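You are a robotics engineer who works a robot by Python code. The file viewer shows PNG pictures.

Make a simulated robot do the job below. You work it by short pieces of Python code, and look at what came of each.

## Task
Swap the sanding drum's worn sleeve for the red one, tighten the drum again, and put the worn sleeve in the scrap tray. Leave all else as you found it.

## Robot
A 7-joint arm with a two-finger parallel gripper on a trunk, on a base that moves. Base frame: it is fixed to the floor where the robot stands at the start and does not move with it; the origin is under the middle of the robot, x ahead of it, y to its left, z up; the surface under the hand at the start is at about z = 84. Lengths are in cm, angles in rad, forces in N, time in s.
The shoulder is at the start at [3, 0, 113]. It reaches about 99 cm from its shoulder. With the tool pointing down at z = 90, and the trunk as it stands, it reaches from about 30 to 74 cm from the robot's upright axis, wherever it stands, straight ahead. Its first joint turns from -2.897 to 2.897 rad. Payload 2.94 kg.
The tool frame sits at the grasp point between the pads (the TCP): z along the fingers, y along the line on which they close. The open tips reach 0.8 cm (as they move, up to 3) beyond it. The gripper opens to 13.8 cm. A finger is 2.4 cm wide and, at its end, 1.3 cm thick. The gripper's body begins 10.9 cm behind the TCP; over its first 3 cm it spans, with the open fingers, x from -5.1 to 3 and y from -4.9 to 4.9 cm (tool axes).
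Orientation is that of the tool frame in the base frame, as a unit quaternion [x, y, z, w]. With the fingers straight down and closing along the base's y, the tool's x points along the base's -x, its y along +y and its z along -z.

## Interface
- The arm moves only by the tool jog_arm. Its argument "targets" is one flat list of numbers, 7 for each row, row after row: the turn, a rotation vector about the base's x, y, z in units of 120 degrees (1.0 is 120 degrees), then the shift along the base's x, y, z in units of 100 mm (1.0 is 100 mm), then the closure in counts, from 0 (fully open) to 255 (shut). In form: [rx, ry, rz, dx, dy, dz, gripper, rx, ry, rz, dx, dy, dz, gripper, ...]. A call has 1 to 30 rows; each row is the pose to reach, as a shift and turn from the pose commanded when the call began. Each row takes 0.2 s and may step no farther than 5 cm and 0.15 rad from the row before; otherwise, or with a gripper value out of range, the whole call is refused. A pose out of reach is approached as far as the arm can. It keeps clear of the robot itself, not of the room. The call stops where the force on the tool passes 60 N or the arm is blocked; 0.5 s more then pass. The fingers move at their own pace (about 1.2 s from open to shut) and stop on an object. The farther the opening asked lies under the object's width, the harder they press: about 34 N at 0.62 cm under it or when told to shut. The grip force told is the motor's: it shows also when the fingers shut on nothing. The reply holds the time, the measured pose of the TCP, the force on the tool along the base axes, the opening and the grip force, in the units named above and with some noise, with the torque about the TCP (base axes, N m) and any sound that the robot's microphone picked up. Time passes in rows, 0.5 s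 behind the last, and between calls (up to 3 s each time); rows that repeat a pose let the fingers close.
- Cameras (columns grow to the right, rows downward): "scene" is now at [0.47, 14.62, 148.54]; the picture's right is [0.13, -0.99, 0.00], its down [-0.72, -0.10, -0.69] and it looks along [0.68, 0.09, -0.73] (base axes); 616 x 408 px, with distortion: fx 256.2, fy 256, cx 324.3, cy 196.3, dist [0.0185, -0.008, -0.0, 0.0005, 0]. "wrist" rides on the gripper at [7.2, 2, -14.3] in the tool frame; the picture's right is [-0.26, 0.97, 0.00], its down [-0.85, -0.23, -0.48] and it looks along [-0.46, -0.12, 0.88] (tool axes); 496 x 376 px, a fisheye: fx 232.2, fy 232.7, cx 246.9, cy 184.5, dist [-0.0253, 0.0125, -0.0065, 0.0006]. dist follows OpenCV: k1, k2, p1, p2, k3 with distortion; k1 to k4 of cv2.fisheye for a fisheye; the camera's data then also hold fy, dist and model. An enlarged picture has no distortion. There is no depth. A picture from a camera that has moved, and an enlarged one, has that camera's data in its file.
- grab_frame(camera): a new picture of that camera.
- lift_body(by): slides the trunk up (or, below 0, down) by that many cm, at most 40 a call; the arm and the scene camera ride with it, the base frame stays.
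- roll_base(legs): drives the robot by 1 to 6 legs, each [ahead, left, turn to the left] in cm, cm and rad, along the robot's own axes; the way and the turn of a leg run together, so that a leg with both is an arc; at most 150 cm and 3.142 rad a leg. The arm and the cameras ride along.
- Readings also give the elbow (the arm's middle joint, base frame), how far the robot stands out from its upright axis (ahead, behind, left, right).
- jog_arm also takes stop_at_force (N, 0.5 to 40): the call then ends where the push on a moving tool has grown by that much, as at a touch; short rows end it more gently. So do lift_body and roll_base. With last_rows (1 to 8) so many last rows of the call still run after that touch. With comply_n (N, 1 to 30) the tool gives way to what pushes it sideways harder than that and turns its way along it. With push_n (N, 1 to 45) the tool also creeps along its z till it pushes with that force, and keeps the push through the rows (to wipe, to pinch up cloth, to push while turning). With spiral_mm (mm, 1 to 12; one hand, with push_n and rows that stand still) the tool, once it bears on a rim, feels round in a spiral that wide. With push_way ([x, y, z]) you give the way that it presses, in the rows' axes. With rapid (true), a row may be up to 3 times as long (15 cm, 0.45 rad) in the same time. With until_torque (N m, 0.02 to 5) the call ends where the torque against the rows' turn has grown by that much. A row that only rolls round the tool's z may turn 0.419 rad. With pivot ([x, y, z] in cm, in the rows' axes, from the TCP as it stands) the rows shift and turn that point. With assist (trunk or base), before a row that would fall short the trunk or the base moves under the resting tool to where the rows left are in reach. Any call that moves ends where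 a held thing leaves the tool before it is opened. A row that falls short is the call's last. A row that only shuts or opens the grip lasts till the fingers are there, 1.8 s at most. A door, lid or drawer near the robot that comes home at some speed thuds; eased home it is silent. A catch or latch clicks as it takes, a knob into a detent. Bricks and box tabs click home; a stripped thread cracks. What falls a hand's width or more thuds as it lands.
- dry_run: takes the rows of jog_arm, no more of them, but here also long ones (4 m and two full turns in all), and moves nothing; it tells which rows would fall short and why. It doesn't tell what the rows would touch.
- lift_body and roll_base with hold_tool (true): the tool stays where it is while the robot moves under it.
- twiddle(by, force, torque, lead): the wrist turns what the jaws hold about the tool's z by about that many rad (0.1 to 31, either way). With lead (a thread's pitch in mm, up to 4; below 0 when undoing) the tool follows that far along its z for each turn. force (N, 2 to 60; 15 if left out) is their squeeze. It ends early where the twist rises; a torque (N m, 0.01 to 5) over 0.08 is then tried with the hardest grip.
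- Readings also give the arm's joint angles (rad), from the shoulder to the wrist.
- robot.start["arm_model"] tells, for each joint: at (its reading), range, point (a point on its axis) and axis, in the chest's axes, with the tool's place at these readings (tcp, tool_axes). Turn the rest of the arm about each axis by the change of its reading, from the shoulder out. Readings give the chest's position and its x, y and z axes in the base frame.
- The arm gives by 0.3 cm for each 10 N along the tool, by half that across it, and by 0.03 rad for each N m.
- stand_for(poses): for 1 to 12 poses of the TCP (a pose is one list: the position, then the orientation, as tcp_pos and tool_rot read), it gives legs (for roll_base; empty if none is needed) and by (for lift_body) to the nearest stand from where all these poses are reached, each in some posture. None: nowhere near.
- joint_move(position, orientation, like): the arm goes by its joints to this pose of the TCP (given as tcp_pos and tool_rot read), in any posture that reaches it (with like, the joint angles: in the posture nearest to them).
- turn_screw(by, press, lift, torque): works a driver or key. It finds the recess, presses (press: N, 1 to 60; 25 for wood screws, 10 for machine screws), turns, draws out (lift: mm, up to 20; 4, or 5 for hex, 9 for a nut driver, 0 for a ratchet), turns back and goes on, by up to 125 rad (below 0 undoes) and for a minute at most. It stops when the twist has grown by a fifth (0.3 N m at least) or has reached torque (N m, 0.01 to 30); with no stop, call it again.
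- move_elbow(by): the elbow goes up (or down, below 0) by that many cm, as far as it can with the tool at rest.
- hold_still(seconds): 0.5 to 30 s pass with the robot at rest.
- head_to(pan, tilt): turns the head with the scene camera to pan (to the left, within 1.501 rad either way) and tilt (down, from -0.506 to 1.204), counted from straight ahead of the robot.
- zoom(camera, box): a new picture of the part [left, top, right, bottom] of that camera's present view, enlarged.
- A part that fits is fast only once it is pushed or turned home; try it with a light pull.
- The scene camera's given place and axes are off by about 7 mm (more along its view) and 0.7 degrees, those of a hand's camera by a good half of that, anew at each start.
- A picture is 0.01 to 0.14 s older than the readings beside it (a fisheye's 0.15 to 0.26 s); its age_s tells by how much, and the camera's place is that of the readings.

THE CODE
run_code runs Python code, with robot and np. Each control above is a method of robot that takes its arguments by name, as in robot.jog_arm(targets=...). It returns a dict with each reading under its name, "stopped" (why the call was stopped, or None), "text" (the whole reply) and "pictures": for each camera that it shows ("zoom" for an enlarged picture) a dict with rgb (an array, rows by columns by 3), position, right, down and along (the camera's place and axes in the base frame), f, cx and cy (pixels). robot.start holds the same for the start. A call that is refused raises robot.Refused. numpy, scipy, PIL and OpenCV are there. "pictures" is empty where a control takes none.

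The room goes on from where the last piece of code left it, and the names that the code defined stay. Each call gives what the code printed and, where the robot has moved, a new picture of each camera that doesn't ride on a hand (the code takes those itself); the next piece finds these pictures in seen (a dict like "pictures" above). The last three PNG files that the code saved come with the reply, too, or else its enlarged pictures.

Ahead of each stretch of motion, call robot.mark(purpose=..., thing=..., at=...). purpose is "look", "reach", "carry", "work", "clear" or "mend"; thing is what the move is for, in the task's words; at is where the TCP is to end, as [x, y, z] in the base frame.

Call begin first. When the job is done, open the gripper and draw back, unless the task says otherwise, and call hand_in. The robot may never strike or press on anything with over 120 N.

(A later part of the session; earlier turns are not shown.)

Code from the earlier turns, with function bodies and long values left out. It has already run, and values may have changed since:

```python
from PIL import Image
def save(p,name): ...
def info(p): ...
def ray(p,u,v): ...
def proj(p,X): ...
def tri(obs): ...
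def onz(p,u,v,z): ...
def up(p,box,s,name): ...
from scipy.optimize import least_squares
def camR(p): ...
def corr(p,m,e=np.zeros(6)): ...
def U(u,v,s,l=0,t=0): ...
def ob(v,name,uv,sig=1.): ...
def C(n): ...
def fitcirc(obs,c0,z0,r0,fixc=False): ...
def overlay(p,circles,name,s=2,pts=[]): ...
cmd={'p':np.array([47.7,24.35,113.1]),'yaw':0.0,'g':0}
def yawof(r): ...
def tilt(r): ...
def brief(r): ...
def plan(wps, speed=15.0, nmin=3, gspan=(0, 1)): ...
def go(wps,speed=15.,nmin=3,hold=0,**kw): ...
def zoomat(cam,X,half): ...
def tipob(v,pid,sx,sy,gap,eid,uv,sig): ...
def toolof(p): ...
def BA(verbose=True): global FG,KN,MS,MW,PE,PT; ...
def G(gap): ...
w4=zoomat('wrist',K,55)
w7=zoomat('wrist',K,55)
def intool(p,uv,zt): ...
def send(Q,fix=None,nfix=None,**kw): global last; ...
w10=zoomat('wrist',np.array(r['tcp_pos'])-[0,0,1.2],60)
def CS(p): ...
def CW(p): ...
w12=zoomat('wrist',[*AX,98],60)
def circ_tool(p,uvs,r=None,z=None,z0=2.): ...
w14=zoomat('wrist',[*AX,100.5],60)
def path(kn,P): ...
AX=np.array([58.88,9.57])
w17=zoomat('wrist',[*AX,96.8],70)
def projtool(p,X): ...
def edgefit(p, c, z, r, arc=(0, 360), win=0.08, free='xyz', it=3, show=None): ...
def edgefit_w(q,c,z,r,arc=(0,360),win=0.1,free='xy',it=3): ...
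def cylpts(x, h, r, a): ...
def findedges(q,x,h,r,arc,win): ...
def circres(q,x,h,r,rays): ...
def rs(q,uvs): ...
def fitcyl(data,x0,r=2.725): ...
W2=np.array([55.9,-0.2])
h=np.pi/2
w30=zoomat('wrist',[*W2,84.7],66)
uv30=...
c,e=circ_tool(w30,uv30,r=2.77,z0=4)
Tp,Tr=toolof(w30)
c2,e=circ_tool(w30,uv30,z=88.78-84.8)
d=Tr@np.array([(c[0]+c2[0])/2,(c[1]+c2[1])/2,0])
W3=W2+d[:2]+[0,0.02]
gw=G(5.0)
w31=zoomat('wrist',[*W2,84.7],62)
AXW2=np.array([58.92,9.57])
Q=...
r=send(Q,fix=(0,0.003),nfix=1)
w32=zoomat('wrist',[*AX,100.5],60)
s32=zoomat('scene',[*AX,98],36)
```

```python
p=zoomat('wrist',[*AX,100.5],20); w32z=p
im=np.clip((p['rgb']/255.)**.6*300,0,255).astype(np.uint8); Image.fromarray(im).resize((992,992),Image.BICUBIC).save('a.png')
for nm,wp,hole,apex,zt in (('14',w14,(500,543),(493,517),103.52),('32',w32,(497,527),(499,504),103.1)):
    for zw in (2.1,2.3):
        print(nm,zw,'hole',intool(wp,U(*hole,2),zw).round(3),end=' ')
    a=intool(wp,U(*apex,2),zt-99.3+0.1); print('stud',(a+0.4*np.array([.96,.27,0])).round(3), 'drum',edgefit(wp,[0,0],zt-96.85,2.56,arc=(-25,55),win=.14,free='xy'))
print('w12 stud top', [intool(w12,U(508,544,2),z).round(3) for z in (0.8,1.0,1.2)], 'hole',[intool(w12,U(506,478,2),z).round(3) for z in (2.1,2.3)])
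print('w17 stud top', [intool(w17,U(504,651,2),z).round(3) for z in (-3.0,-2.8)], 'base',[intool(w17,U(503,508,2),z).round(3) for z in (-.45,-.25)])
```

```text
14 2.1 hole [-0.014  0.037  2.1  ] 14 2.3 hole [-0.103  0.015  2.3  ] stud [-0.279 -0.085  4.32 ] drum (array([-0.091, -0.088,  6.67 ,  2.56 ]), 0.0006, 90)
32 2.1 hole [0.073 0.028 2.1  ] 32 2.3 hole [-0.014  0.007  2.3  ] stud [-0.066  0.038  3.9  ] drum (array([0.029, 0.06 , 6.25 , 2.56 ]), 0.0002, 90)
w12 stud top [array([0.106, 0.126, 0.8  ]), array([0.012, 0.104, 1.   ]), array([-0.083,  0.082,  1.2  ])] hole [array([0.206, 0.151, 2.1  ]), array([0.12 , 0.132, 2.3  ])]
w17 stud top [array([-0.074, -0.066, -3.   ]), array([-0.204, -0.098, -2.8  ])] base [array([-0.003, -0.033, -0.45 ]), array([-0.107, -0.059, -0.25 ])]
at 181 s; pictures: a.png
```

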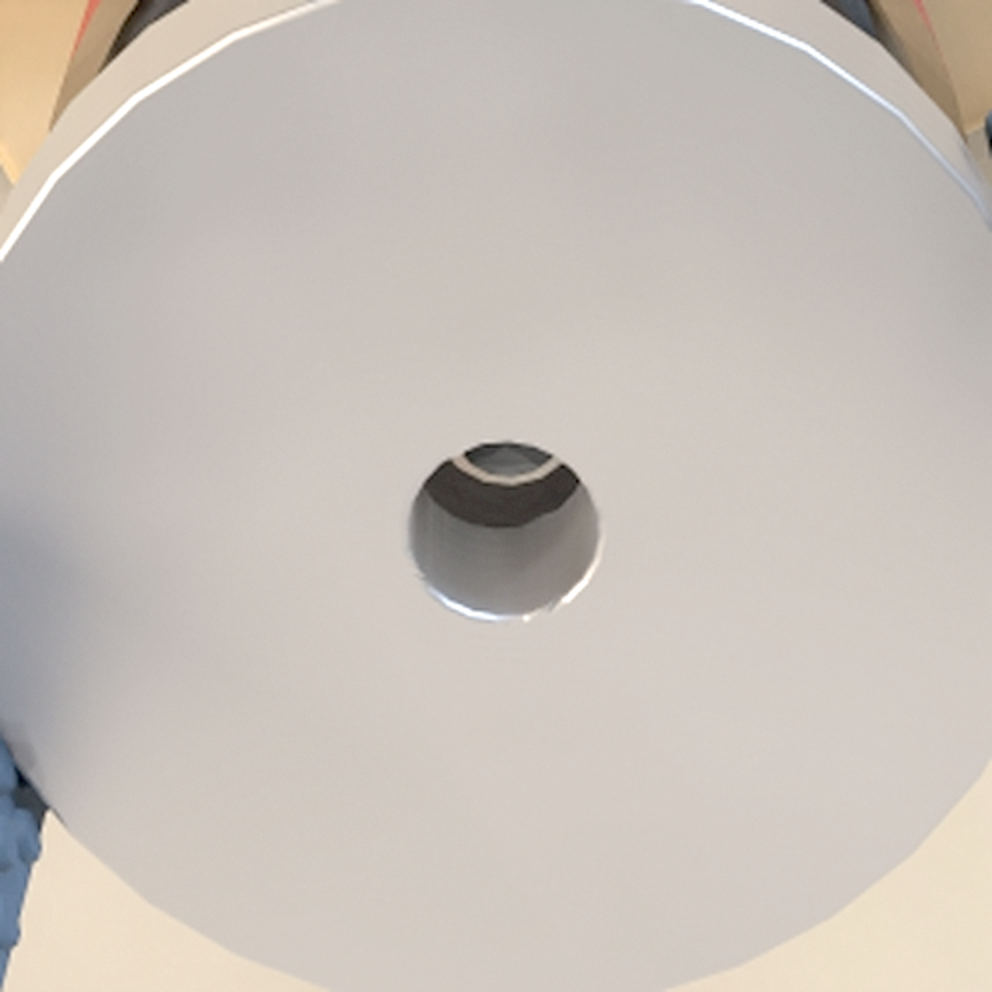

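```python
AXW3=AXW2+[0,0.03]
robot.mark(purpose='carry',thing="sanding drum's washer",at=[*AXW3,100.25])
zs=[102.95,102.75,102.55,102.3,101.9,101.45,101.0,100.65,100.4,100.2,100.05,99.9,99.75,99.6]
r=send(np.array([[*AXW3,z,0,gw] for z in zs]),stop_at_force=4)
w33=zoomat('wrist',[*AX,98],60); up(w33,(0,0,496,496),2,'a.png'); print(toolof(w33)[0], toolof(w33)[1][:2,2])
s33=zoomat('scene',[*AX,98],36); up(s33,(0,0,616,411),2,'b.png')
```

```text
t 182.9 tcp [58.88, 9.56, 101.26] yaw 0.2 zdir [-0.002 -0.002] F [1.0, 0.9, -0.7] T [0.0, 0.05, 0.01] gap 5.45 grip 21.9 stopped stopped in row 8: the force on the tool changed by as much as was asked; the commanded pose now lies on the row's line, as far along as the tool got
    joint angles: [0.353, 0.393, 0.695, 1.874, -0.3, 0.983, 0.469]
    joints allow a turn about the tool's z of: [2.793, -4.189]
    stopped in row 8: the force on the tool changed by as much as was asked; the commanded pose now lies on the row's line, as far along as the tool got
[ 58.78572664   9.57599324 101.15696803] [-0.0020498  -0.00085865]
at 183 s; pictures: scene, a.png, b.png
```

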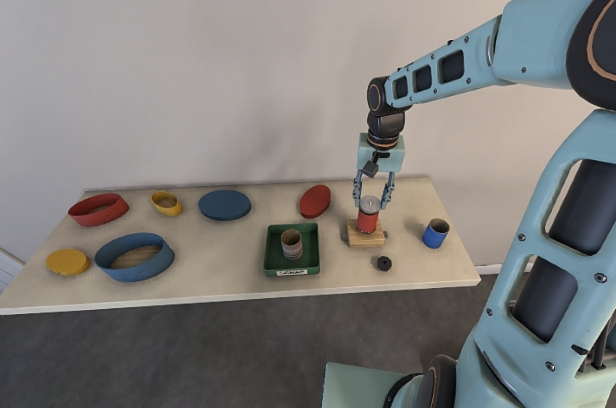

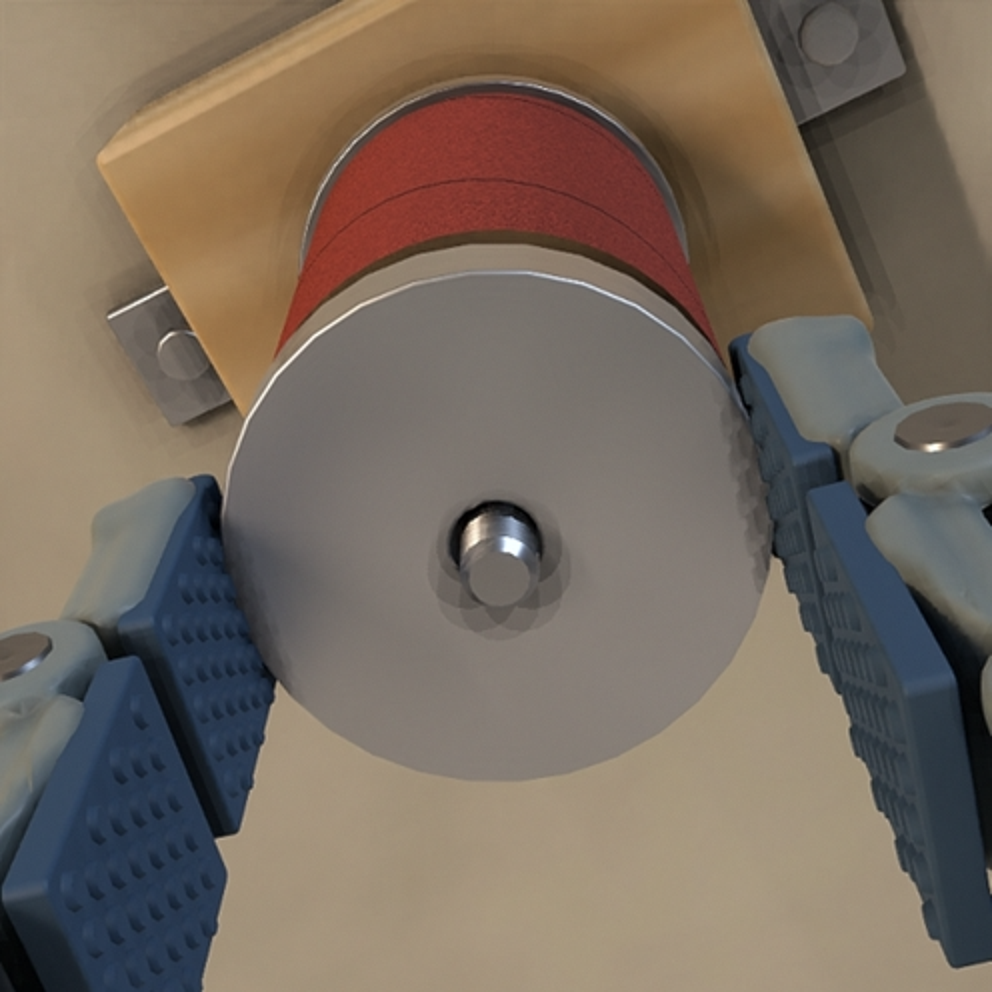

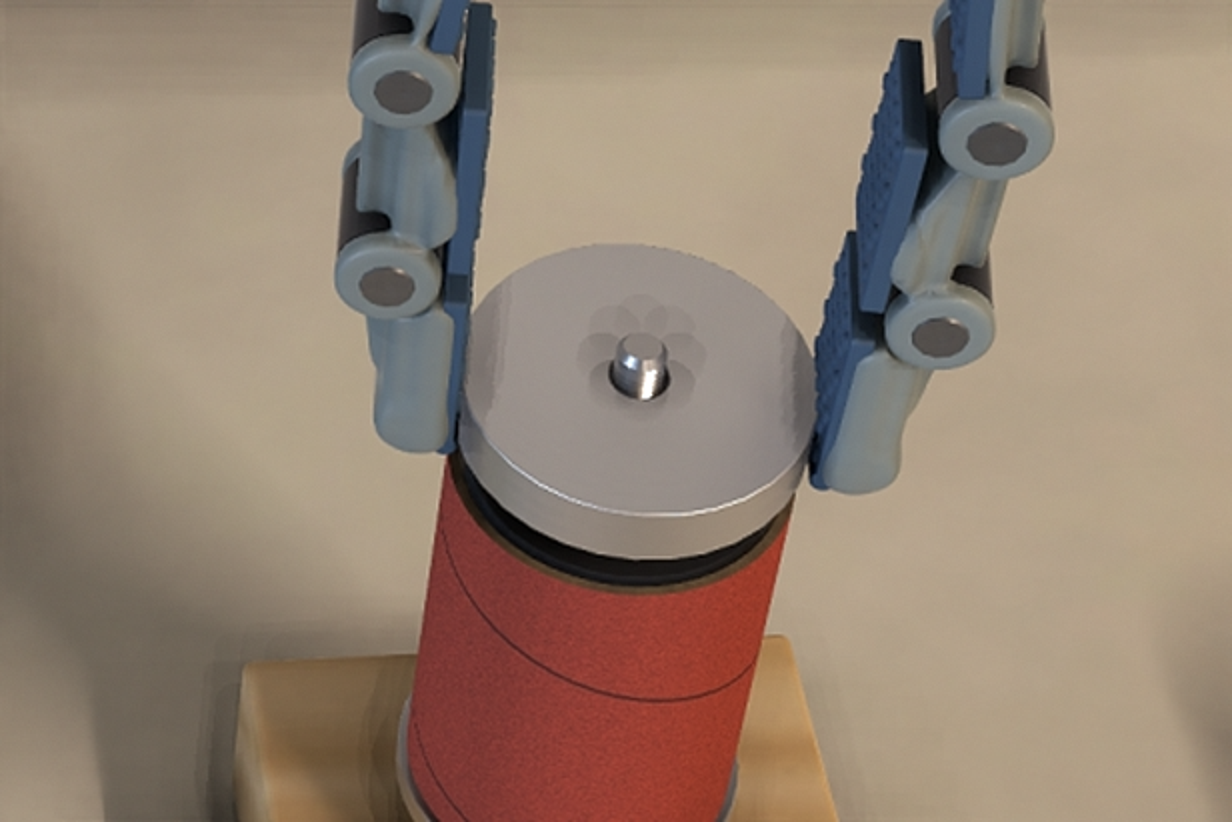

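```python
cmd['p']=np.array([*AXW3,101.22]); cmd['yaw']=0.
AXW4=AXW3+[0.08,0.03]
robot.mark(purpose='carry',thing="sanding drum's washer",at=[*AXW4,100.25])
zs=[101.27,101.15,100.95,100.7,100.45,100.25,100.1,99.95,99.8,99.65,99.5]
r=send(np.array([[*AXW4,z,0,gw] for z in zs]),stop_at_force=4)
w34=zoomat('wrist',[*AX,98],60); up(w34,(0,0,496,496),2,'a.png'); print(toolof(w34)[0], toolof(w34)[1][:2,2])
s34=zoomat('scene',[*AX,98],36); up(s34,(0,0,616,411),2,'b.png')
```

```text
t 185.2 tcp [58.92, 9.67, 100.35] yaw 0.2 zdir [-0.002 -0.002] F [0.1, -0.4, -0.5] T [0.01, -0.05, -0.01] gap 5.45 grip 19.0 stopped stopped in row 9: the force on the tool changed by as much as was asked; the commanded pose now lies on the row's line, as far along as the tool got
    joint angles: [0.34, 0.41, 0.684, 1.881, -0.312, 0.962, 0.48]
    joints allow a turn about the tool's z of: [2.793, -4.189]
    stopped in row 9: the force on the tool changed by as much as was asked; the commanded pose now lies on the row's line, as far along as the tool got
[ 58.87772401   9.60777229 100.22274127] [-0.0012554  -0.00089433]
at 185 s; pictures: scene, a.png, b.png
```

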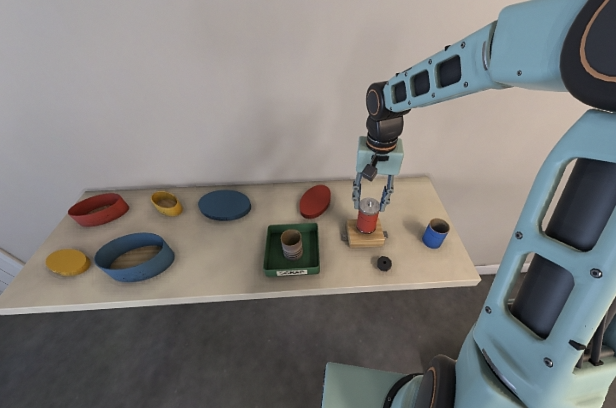

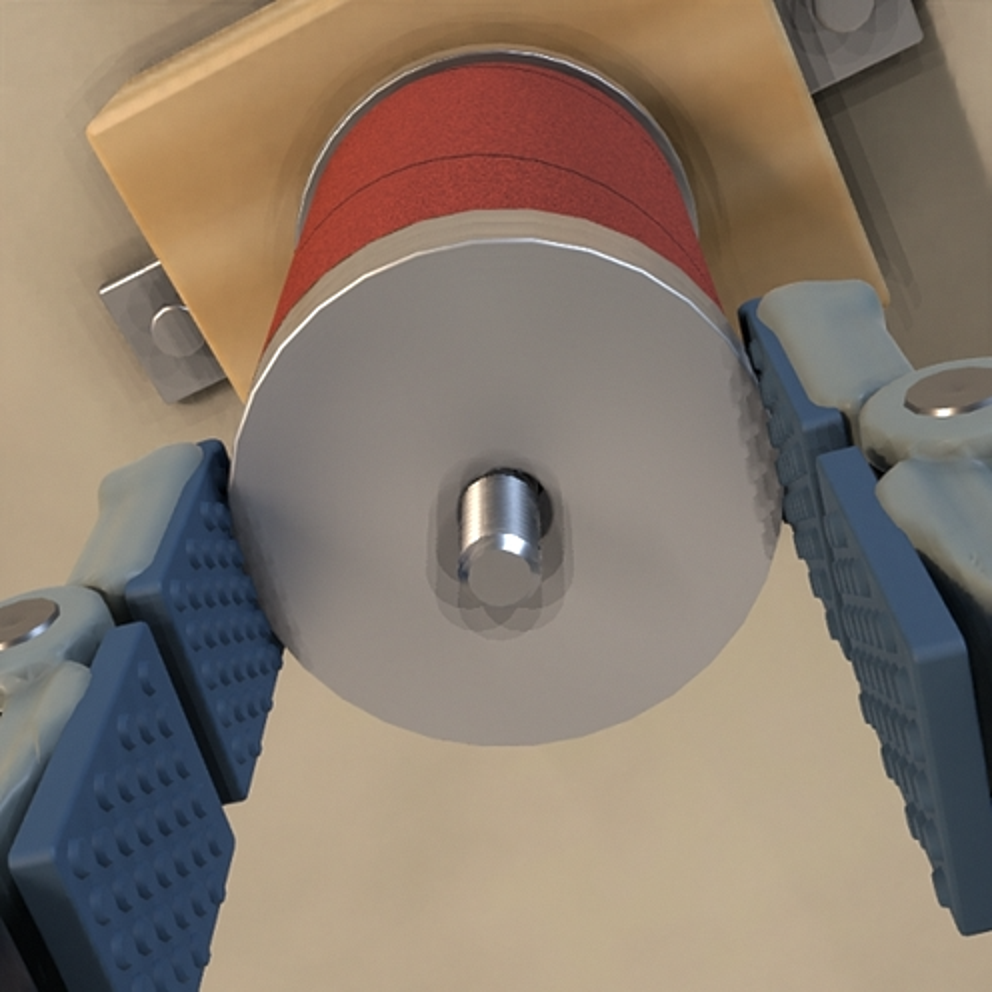

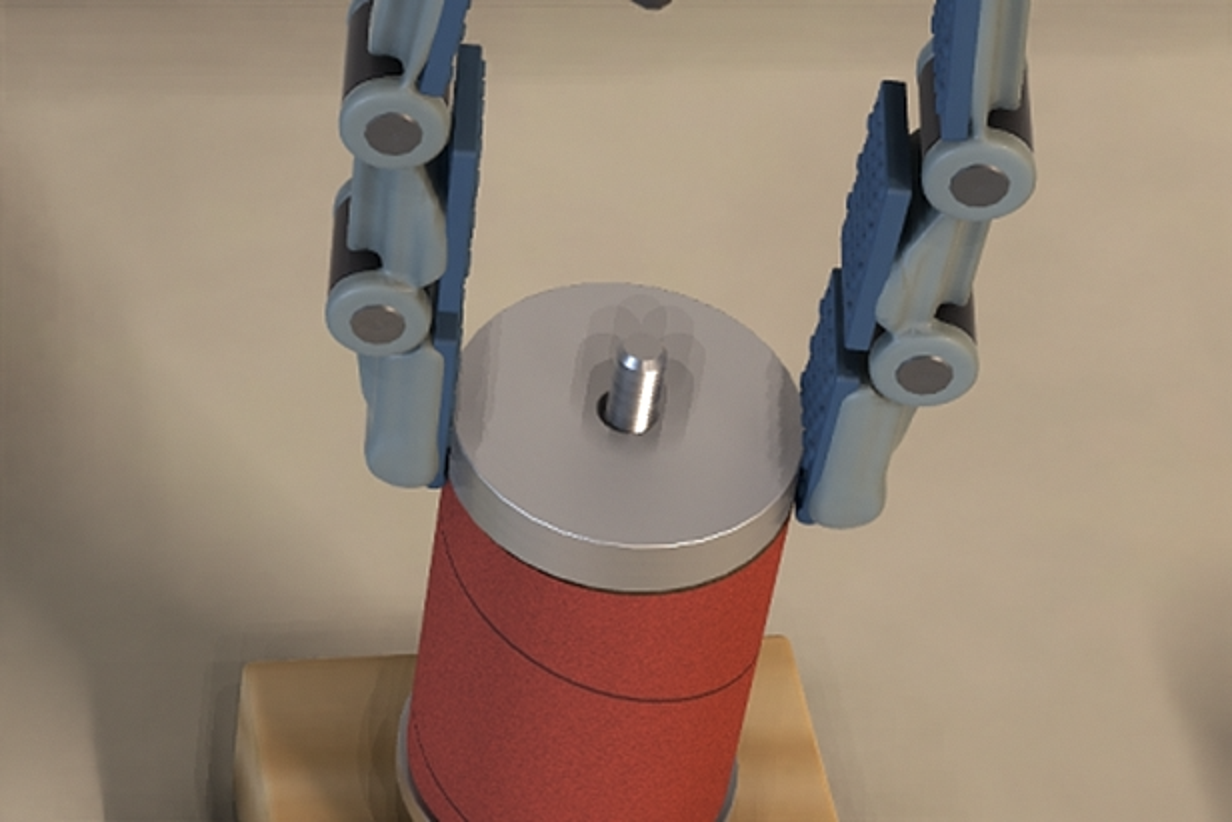

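```python
cmd['p']=np.array([*AXW4,100.28]); cmd['yaw']=0.
robot.mark(purpose='clear',thing="sanding drum's washer",at=[*AXW4,101])
r=send(np.array([[*AXW4,100.28,0,G(6.5)],[*AXW4,101.1,0,G(6.7)]]))
NUT2=np.array([49.33,4.03])
robot.mark(purpose='reach',thing="sanding drum's nut",at=[*NUT2,87.25])
r=send(path([2,5,8,11,13],[[58.2,9.2,104,0,G(6.6)],[52.8,6.1,104.3,0,G(6.2)],[49.6,4.2,98.5,0,G(5.8)],[*NUT2,91.6,0,G(5.6)],[*NUT2,90.2,0,G(5.5)]]),fix=(-0.001,-0.001))
w35=zoomat('wrist',[*NUT2,86.1],56); up(w35,(0,0,496,496),2,'a.png'); print(toolof(w35)[0], toolof(w35)[1][:2,2])
s35=zoomat('scene',[*AX,96],36); up(s35,(0,0,616,411),2,'b.png')
```

```text
t 186.6 tcp [59.0, 9.61, 101.11] yaw 0.2 zdir [-0.002 -0.   ] F [0.1, -0.1, -0.4] T [-0.02, -0.03, 0.01] gap 6.67 grip 0.1 stopped None
    joint angles: [0.346, 0.396, 0.689, 1.873, -0.3, 0.979, 0.471]
    joints allow a turn about the tool's z of: [2.793, -4.189]
t 189.7 tcp [49.31, 4.01, 90.19] yaw -0.2 zdir [ 0.002 -0.006] F [0.4, -0.6, -0.7] T [-0.03, 0.01, 0.01] gap 5.43 grip 0.1 stopped None
    joint angles: [0.394, 0.363, 0.572, 2.316, -0.387, 0.55, 0.485]
    joints allow a turn about the tool's z of: [4.014, -4.189]
[49.10522943  4.09479962 90.10123487] [ 0.00016463 -0.00487805]
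at 190 s; pictures: scene, a.png, b.png
```

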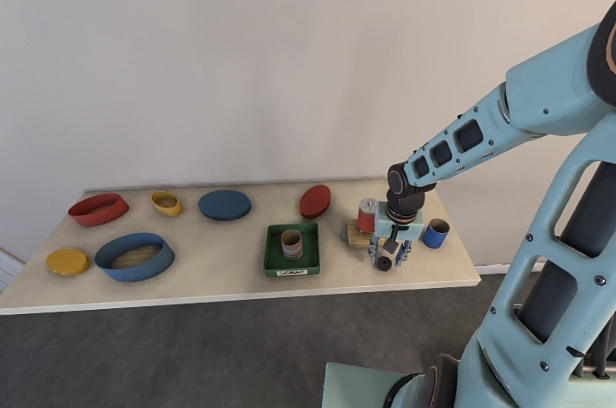

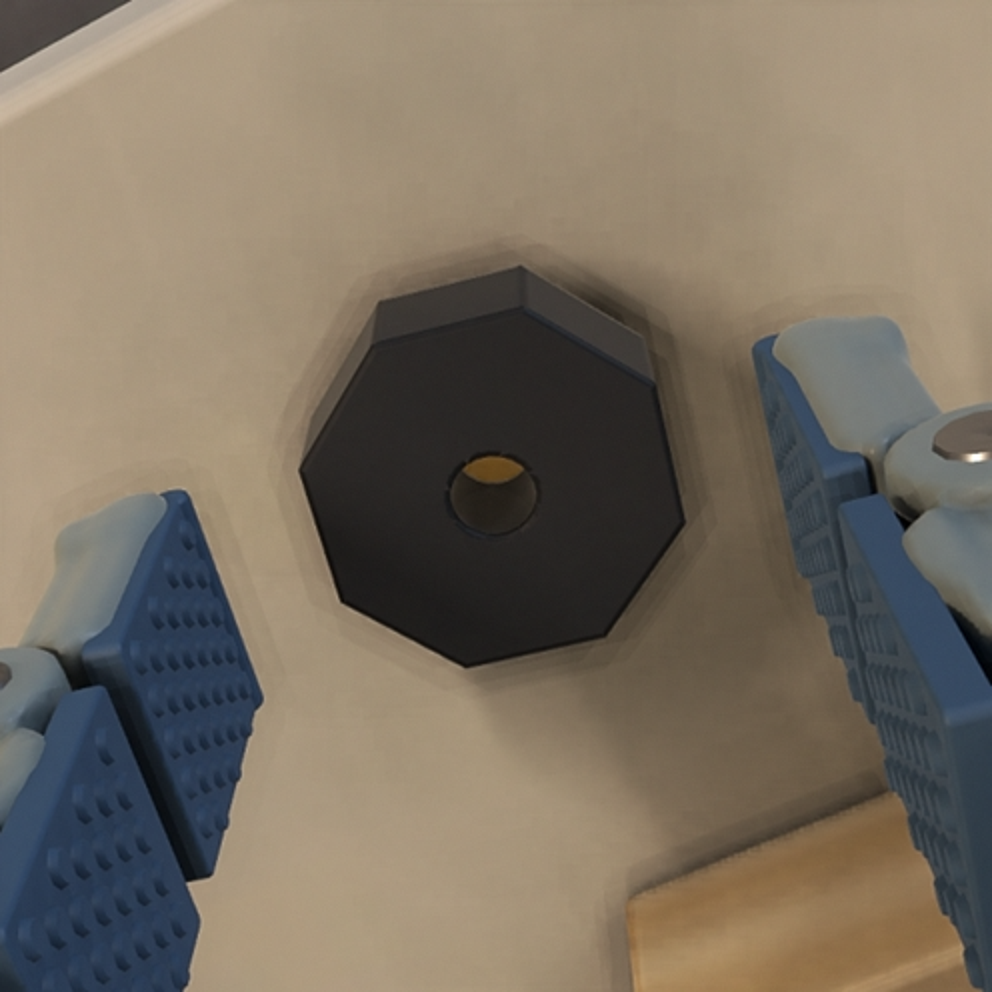

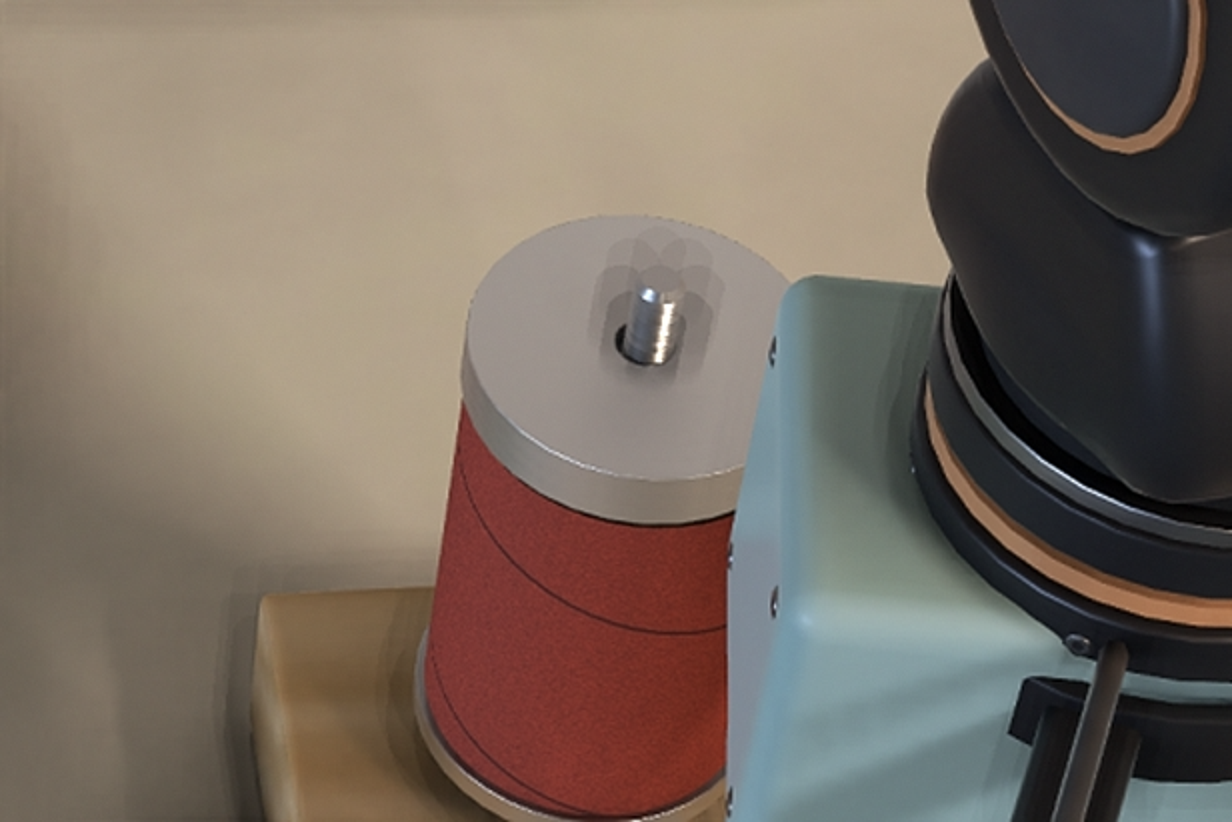

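```python
def nutfit(p,uvs,R=1.982,tiltfree=False):
    def res(x):
        a=x[3]-np.arange(8)*np.pi/4
        X=np.c_[x[0]+R*np.cos(a),x[1]+R*np.sin(a),x[2]+0*a]
        if tiltfree: X[:,2]+=x[4]*R*np.cos(a)+x[5]*R*np.sin(a)
        return (projtool(p,X)-np.array([U(*uv,2) for uv in uvs])).ravel()
    s=least_squares(res,[0,0,2,-.4]+([0,0] if tiltfree else [])); return s.x.round(3).tolist(),np.abs(s.fun).max().round(2)
n35=nutfit(w35,[(372,346),(299,469),(341,603),(467,667),(606,635),(685,522),(655,385),(523,307)]); print(n35)
print('w10',nutfit(w10,[(387,346),(311,477),(354,617),(488,684),(638,649),(724,529),(692,384),(551,305)]))
print('w7',nutfit(w7,[(341,341),(262,483),(313,634),(462,706),(626,669),(719,537),(680,377),(526,293)]))
print('w4',nutfit(w4,[(347,321),(266,466),(318,618),(466,690),(629,651),(720,518),(680,362),(525,277)]))
Tp,Tr=toolof(w35); d=Tr@np.array(n35[0][:3]); print(d.round(3))
```

```text
([0.074, 0.007, 3.77, -0.378], np.float64(0.74))
w10 ([0.129, 0.06, 0.91, -0.381], np.float64(1.3))
w7 ([0.063, 0.036, 0.907, -0.394], np.float64(1.54))
w4 ([0.325, 0.133, 1.224, -0.397], np.float64(1.04))
[-0.073 -0.011 -3.77 ]
at 190 s; pictures: none, as the robot has not moved
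```

```python
NUT3=np.array([49.26,4.04])
robot.mark(purpose='reach',thing="sanding drum's nut",at=[*NUT3,87.25])
Q=path([2,4,5],[[*NUT3,88.8,0,G(5.3)],[*NUT3,87.45,0,G(4.9)],[*NUT3,87.25,0,G(4.7)]])
gn=G(3.35)
Q=np.vstack([Q,[[*NUT3,87.25,0,G(4.35)],[*NUT3,87.25,0,gn],[*NUT3,87.25,0,gn]]])
r=send(Q,fix=(0.0005,-0.004),nfix=3)
w36=zoomat('wrist',[*NUT3,86.1],56); up(w36,(0,0,496,496),2,'c.png'); print(toolof(w36)[0], toolof(w36)[1][:2,2])
if 3.7<r['finger_gap']<4.2 and r['grip_force']>15:
    AXN=np.array([58.92,9.57])
    robot.mark(purpose='carry',thing="sanding drum's nut",at=[*AXN,102.2])
    r=send(path([2,5,8,11,13,15],[[*NUT3,89.8,0,gn],[49.5,4.2,99.5,0,gn],[53.5,6.4,105.2,0,gn],[58.1,9.1,105.2,0,gn],[*AXN,104.0,0,gn],[*AXN,103.55,0,gn]]))
    w37=zoomat('wrist',[*AX,101.5],60); up(w37,(0,0,496,496),2,'a.png'); print(toolof(w37)[0], toolof(w37)[1][:2,2])
    s37=zoomat('scene',[*AX,100],33); up(s37,(0,0,616,411),2,'b.png')
```

```text
t 192.1 tcp [49.25, 4.15, 87.31] yaw -0.0 zdir [-0.004  0.002] F [0.4, -0.6, 0.5] T [-0.01, 0.02, -0.04] gap 3.92 grip 29.9 stopped None
    mean force: [-0.15, 0.03, 0.23]
    joint angles: [0.33, 0.442, 0.501, 2.321, -0.463, 0.471, 0.548]
    joints allow a turn about the tool's z of: [4.014, -4.189]
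[49.2530113   4.15017349 87.2586536 ] [-0.00077858  0.00287418]
t 195.6 tcp [58.97, 9.58, 103.54] yaw -0.0 zdir [-0.004  0.002] F [-0.1, -0.5, -0.7] T [0.01, 0.01, -0.01] gap 3.92 grip 33.0 stopped None
    joint angles: [0.386, 0.363, 0.73, 1.843, -0.276, 1.04, 0.454]
    joints allow a turn about the tool's z of: [2.793, -4.189]
[ 58.74949633   9.63122861 103.50173541] [-0.00334773  0.00213119]
at 196 s; pictures: scene, c.png, a.png, b.png
```

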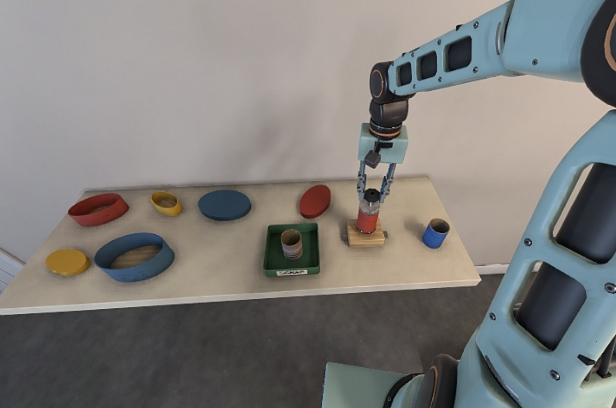

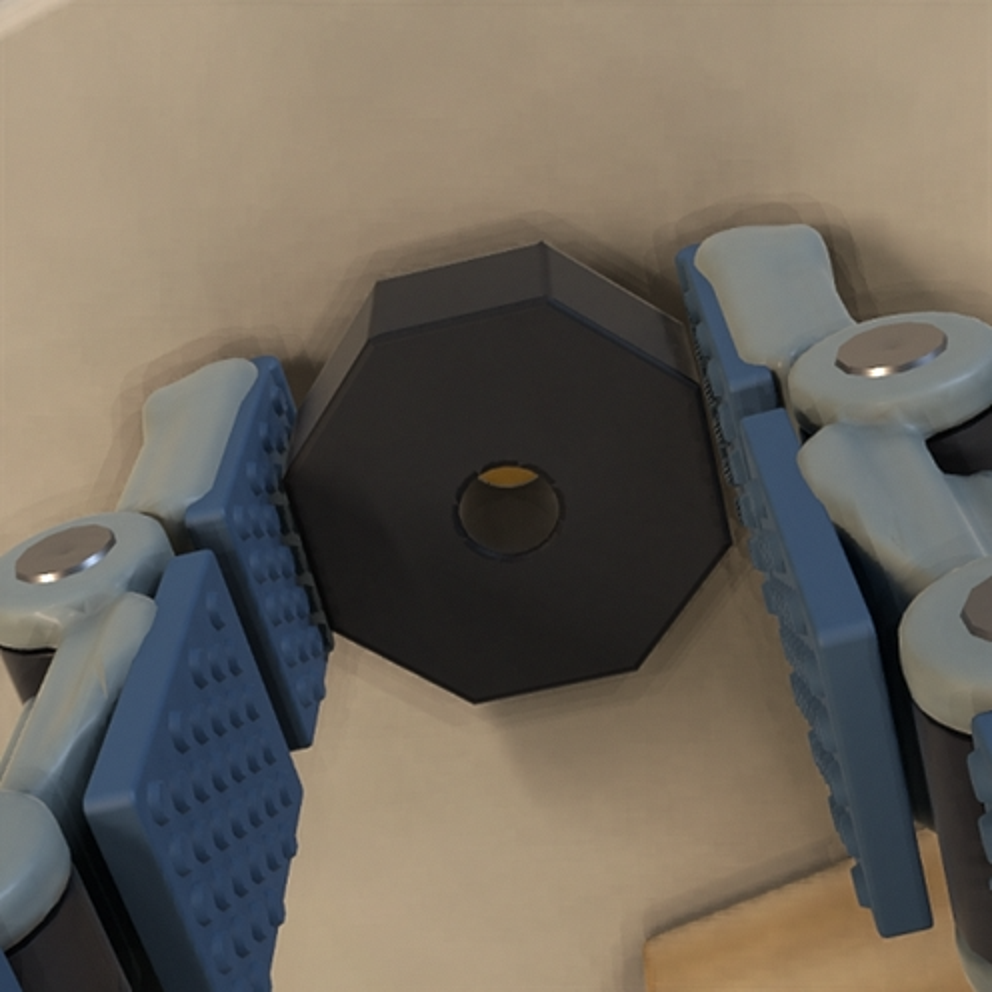

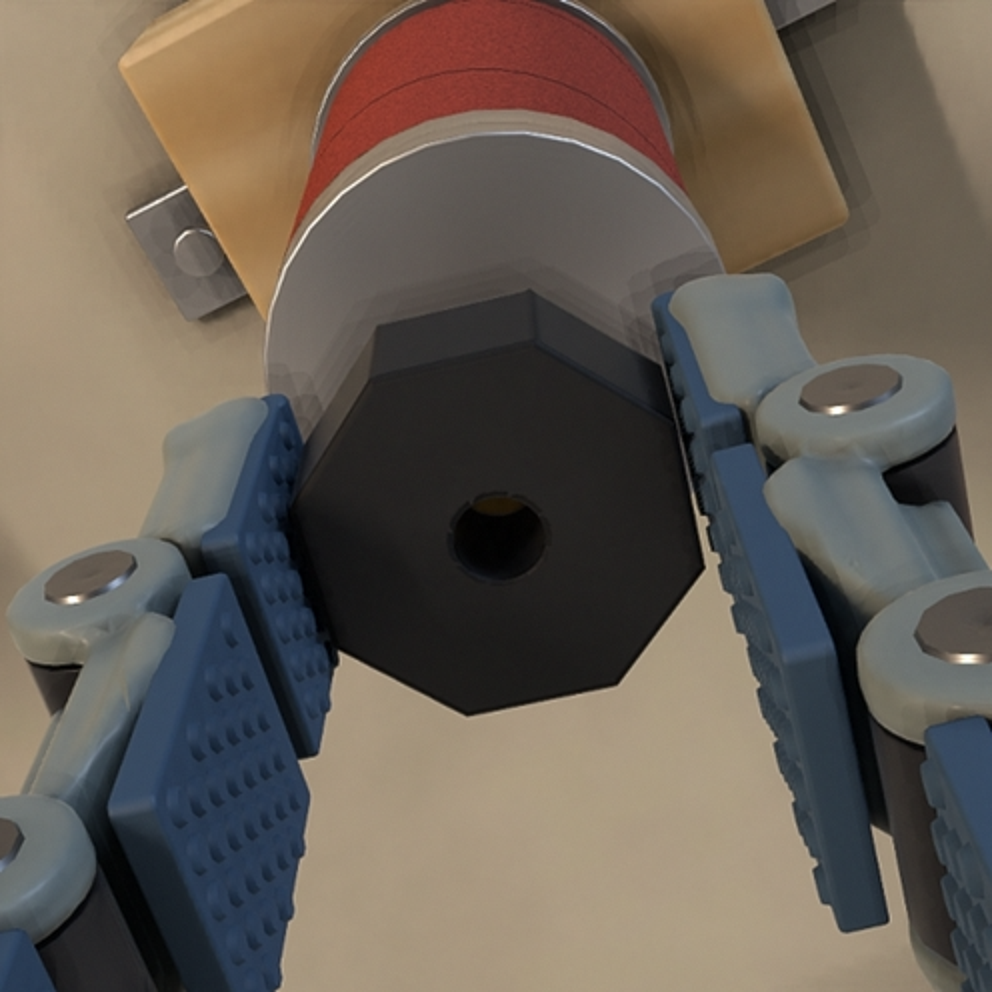

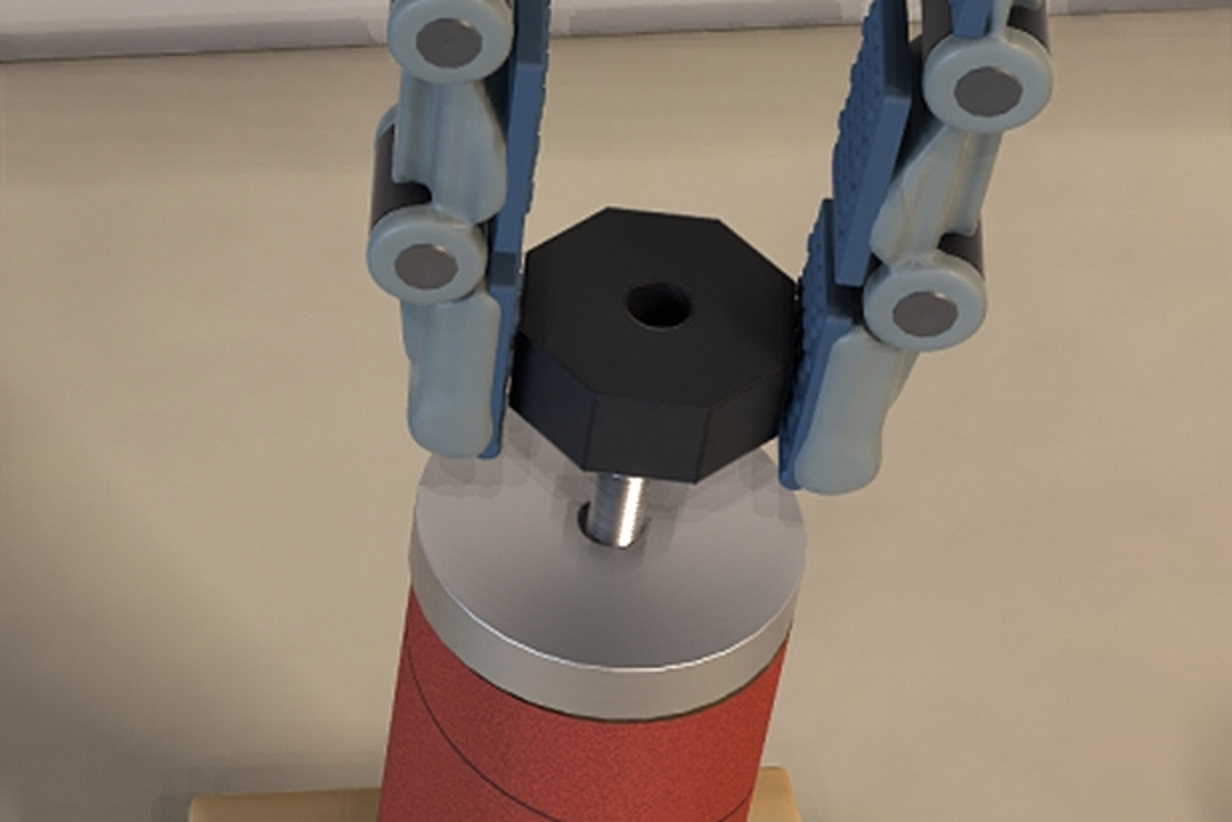

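```python
n37=nutfit(w37,[(371,377),(293,507),(338,651),(467,715),(620,685),(704,568),(673,420),(535,342)],R=2.0); print('nut',n37, intool(w37,U(498,538,2),1.1).round(3))
print('w7 nut',nutfit(w7,[(341,341),(262,483),(313,634),(462,706),(626,669),(719,537),(680,377),(526,293)],R=2.0))
uv34=[U(*uv,2) for uv in [(230,490),(258,385),(340,288),(460,243),(545,241),(670,290),(755,390),(780,490),(750,605),(660,705),(510,746),(400,727),(290,655),(245,575)]]
c34,e=circ_tool(w34,uv34,r=2.79); print('washer34',c34,e,'stud',intool(w34,U(500,575,2),c34[2]-1.5).round(3))
uv37=[U(*uv,2) for uv in [(265,350),(288,265),(360,178),(460,135),(545,133),(645,172),(715,245)]]
for dz in (3.2,3.25,3.35): print(dz,circ_tool(w37,uv37,r=2.79,z=c34[2]+dz)[0][:2])
print(circ_tool(w37,uv37,r=2.79,z0=5))
print('screw34',intool(w34,U(177,331,2),100.27-84.3).round(3),'screw37',intool(w37,U(196,252,2),103.52-84.3).round(3))
```

```text
nut ([-0.001, 0.028, 1.014, -0.369], np.float64(2.16)) [-0.033  0.     1.1  ]
w7 nut ([-0.002, 0.02, 1.047, -0.394], np.float64(1.54))
washer34 [1.800e-02 2.000e-03 2.182e+00] 0.036 stud [ 0.059 -0.045  0.682]
3.2 [-0.     0.141]
3.25 [-0.01   0.137]
3.35 [-0.029  0.129]
(array([0.007, 0.144, 5.343]), np.float64(0.009))
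screw34 [-1.153 -6.152 15.97 ] screw37 [-1.201 -6.105 19.22 ]
at 196 s; pictures: none, as the robot has not moved
```

```python
AXN2=AXN+[-0.02,0.05]
robot.mark(purpose='carry',thing="sanding drum's nut",at=[*AXN2,102.1])
zs=[103.4,103.2,103.0,102.8,102.6,102.4,102.25,102.1,101.95,101.8,101.65,101.5]
r=send(np.array([[*AXN2,z,0,gn] for z in zs]),fix=(-0.0015,0.001),nfix=1,stop_at_force=4)
w38=zoomat('wrist',[*AX,101],60); up(w38,(0,0,496,496),2,'a.png'); print(toolof(w38)[0], toolof(w38)[1][:2,2])
s38=zoomat('scene',[*AX,100],33); up(s38,(0,0,616,411),2,'b.png')
```

```text
t 198.2 tcp [58.88, 9.56, 101.95] yaw -0.0 zdir [-0.004  0.002] F [0.0, -1.1, -0.1] T [0.02, -0.01, 0.02] gap 3.92 grip 32.9 stopped stopped in row 11: the force on the tool changed by as much as was asked; the commanded pose now lies on the row's line, as far along as the tool got
    joint angles: [0.372, 0.384, 0.716, 1.864, -0.293, 1.002, 0.468]
    joints allow a turn about the tool's z of: [2.793, -4.189]
    stopped in row 11: the force on the tool changed by as much as was asked; the commanded pose now lies on the row's line, as far along as the tool got
[ 58.79314719   9.53354137 102.01049355] [-0.00274228  0.00493845]
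at 198 s; pictures: scene, a.png, b.png
```

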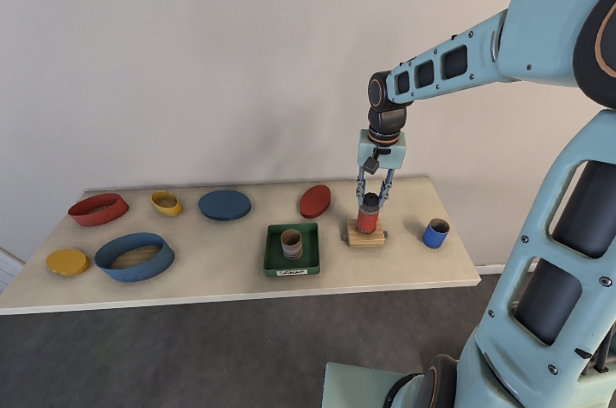

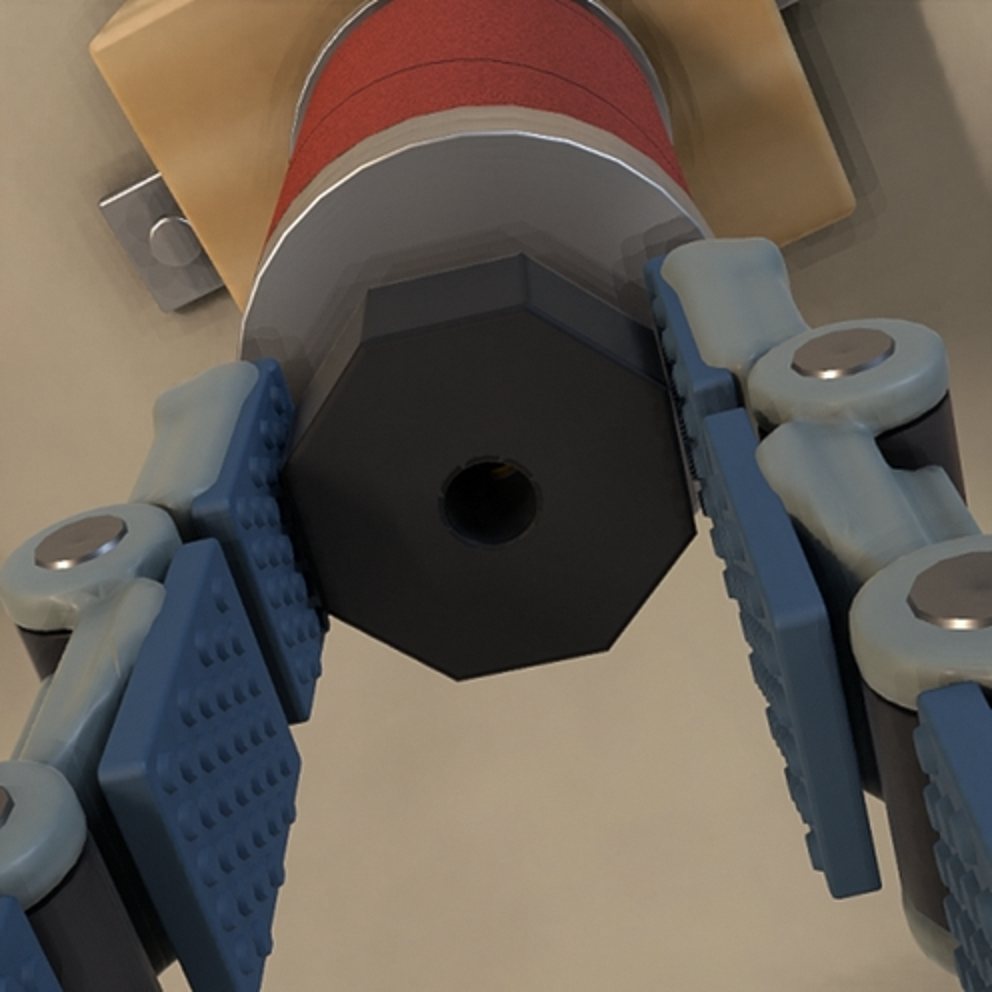

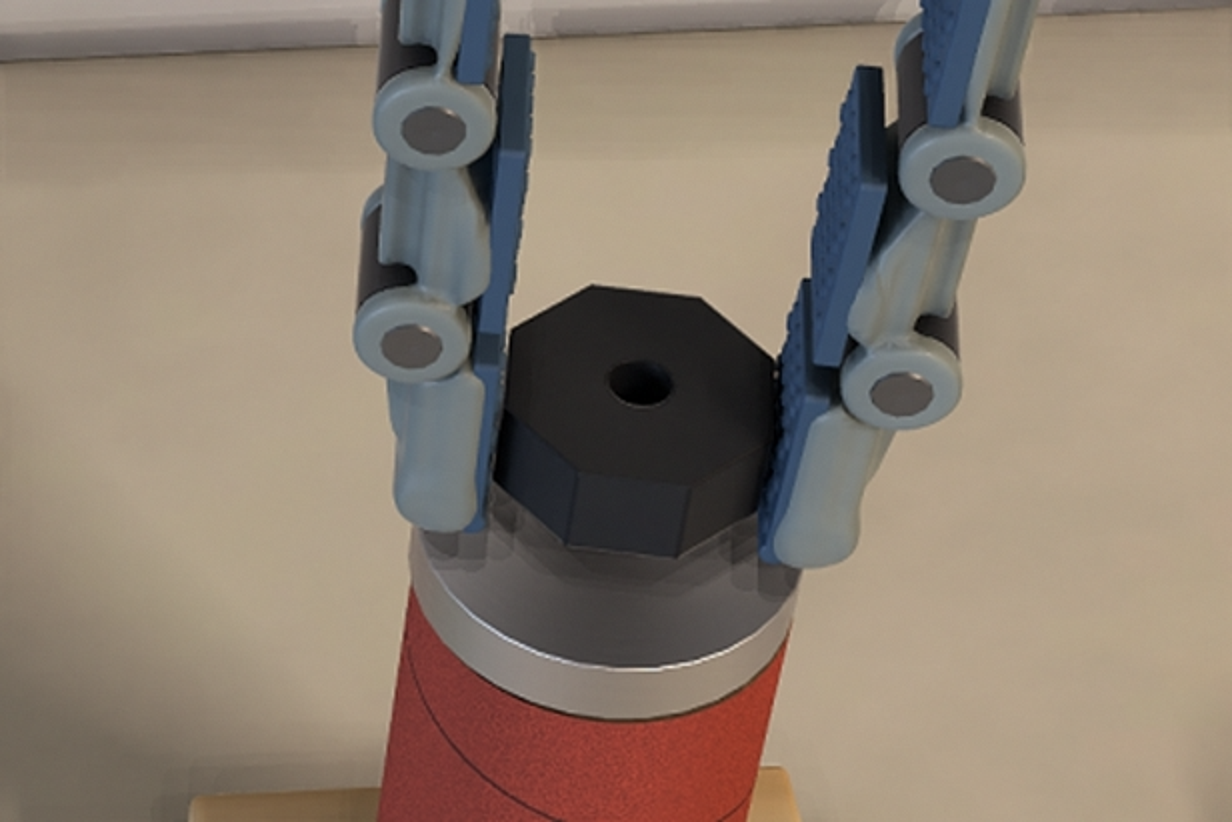

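```python
robot.mark(purpose='work',thing="sanding drum's nut",at=[*AXN2,101.7])
r=robot.twiddle(by=12.57,force=20,lead=1.25); last=r; brief(r)
w39=zoomat('wrist',[*AX,100.7],60); up(w39,(0,0,496,496),2,'a.png'); print(toolof(w39)[0], toolof(w39)[1][:2,2])
s39=zoomat('scene',[*AX,100],33); up(s39,(0,0,616,411),2,'b.png')
```

```text
t 244.0 tcp [58.89, 9.58, 101.96] yaw 0.0 zdir [0.006 0.018] F [-0.1, 0.2, 0.1] T [0.0, -0.02, 0.05] gap 5.75 grip 0.1 stopped None
    mean force: [0.31, -0.23, -0.03]
    joint angles: [0.014, 0.312, 0.258, 1.874, -0.075, 0.956, 0.276]
    fingers rolled: 12.566
    strokes: 6
[ 58.80285013   9.40403404 101.85331456] [0.00238135 0.01806083]
at 244 s; pictures: scene, a.png, b.png
```

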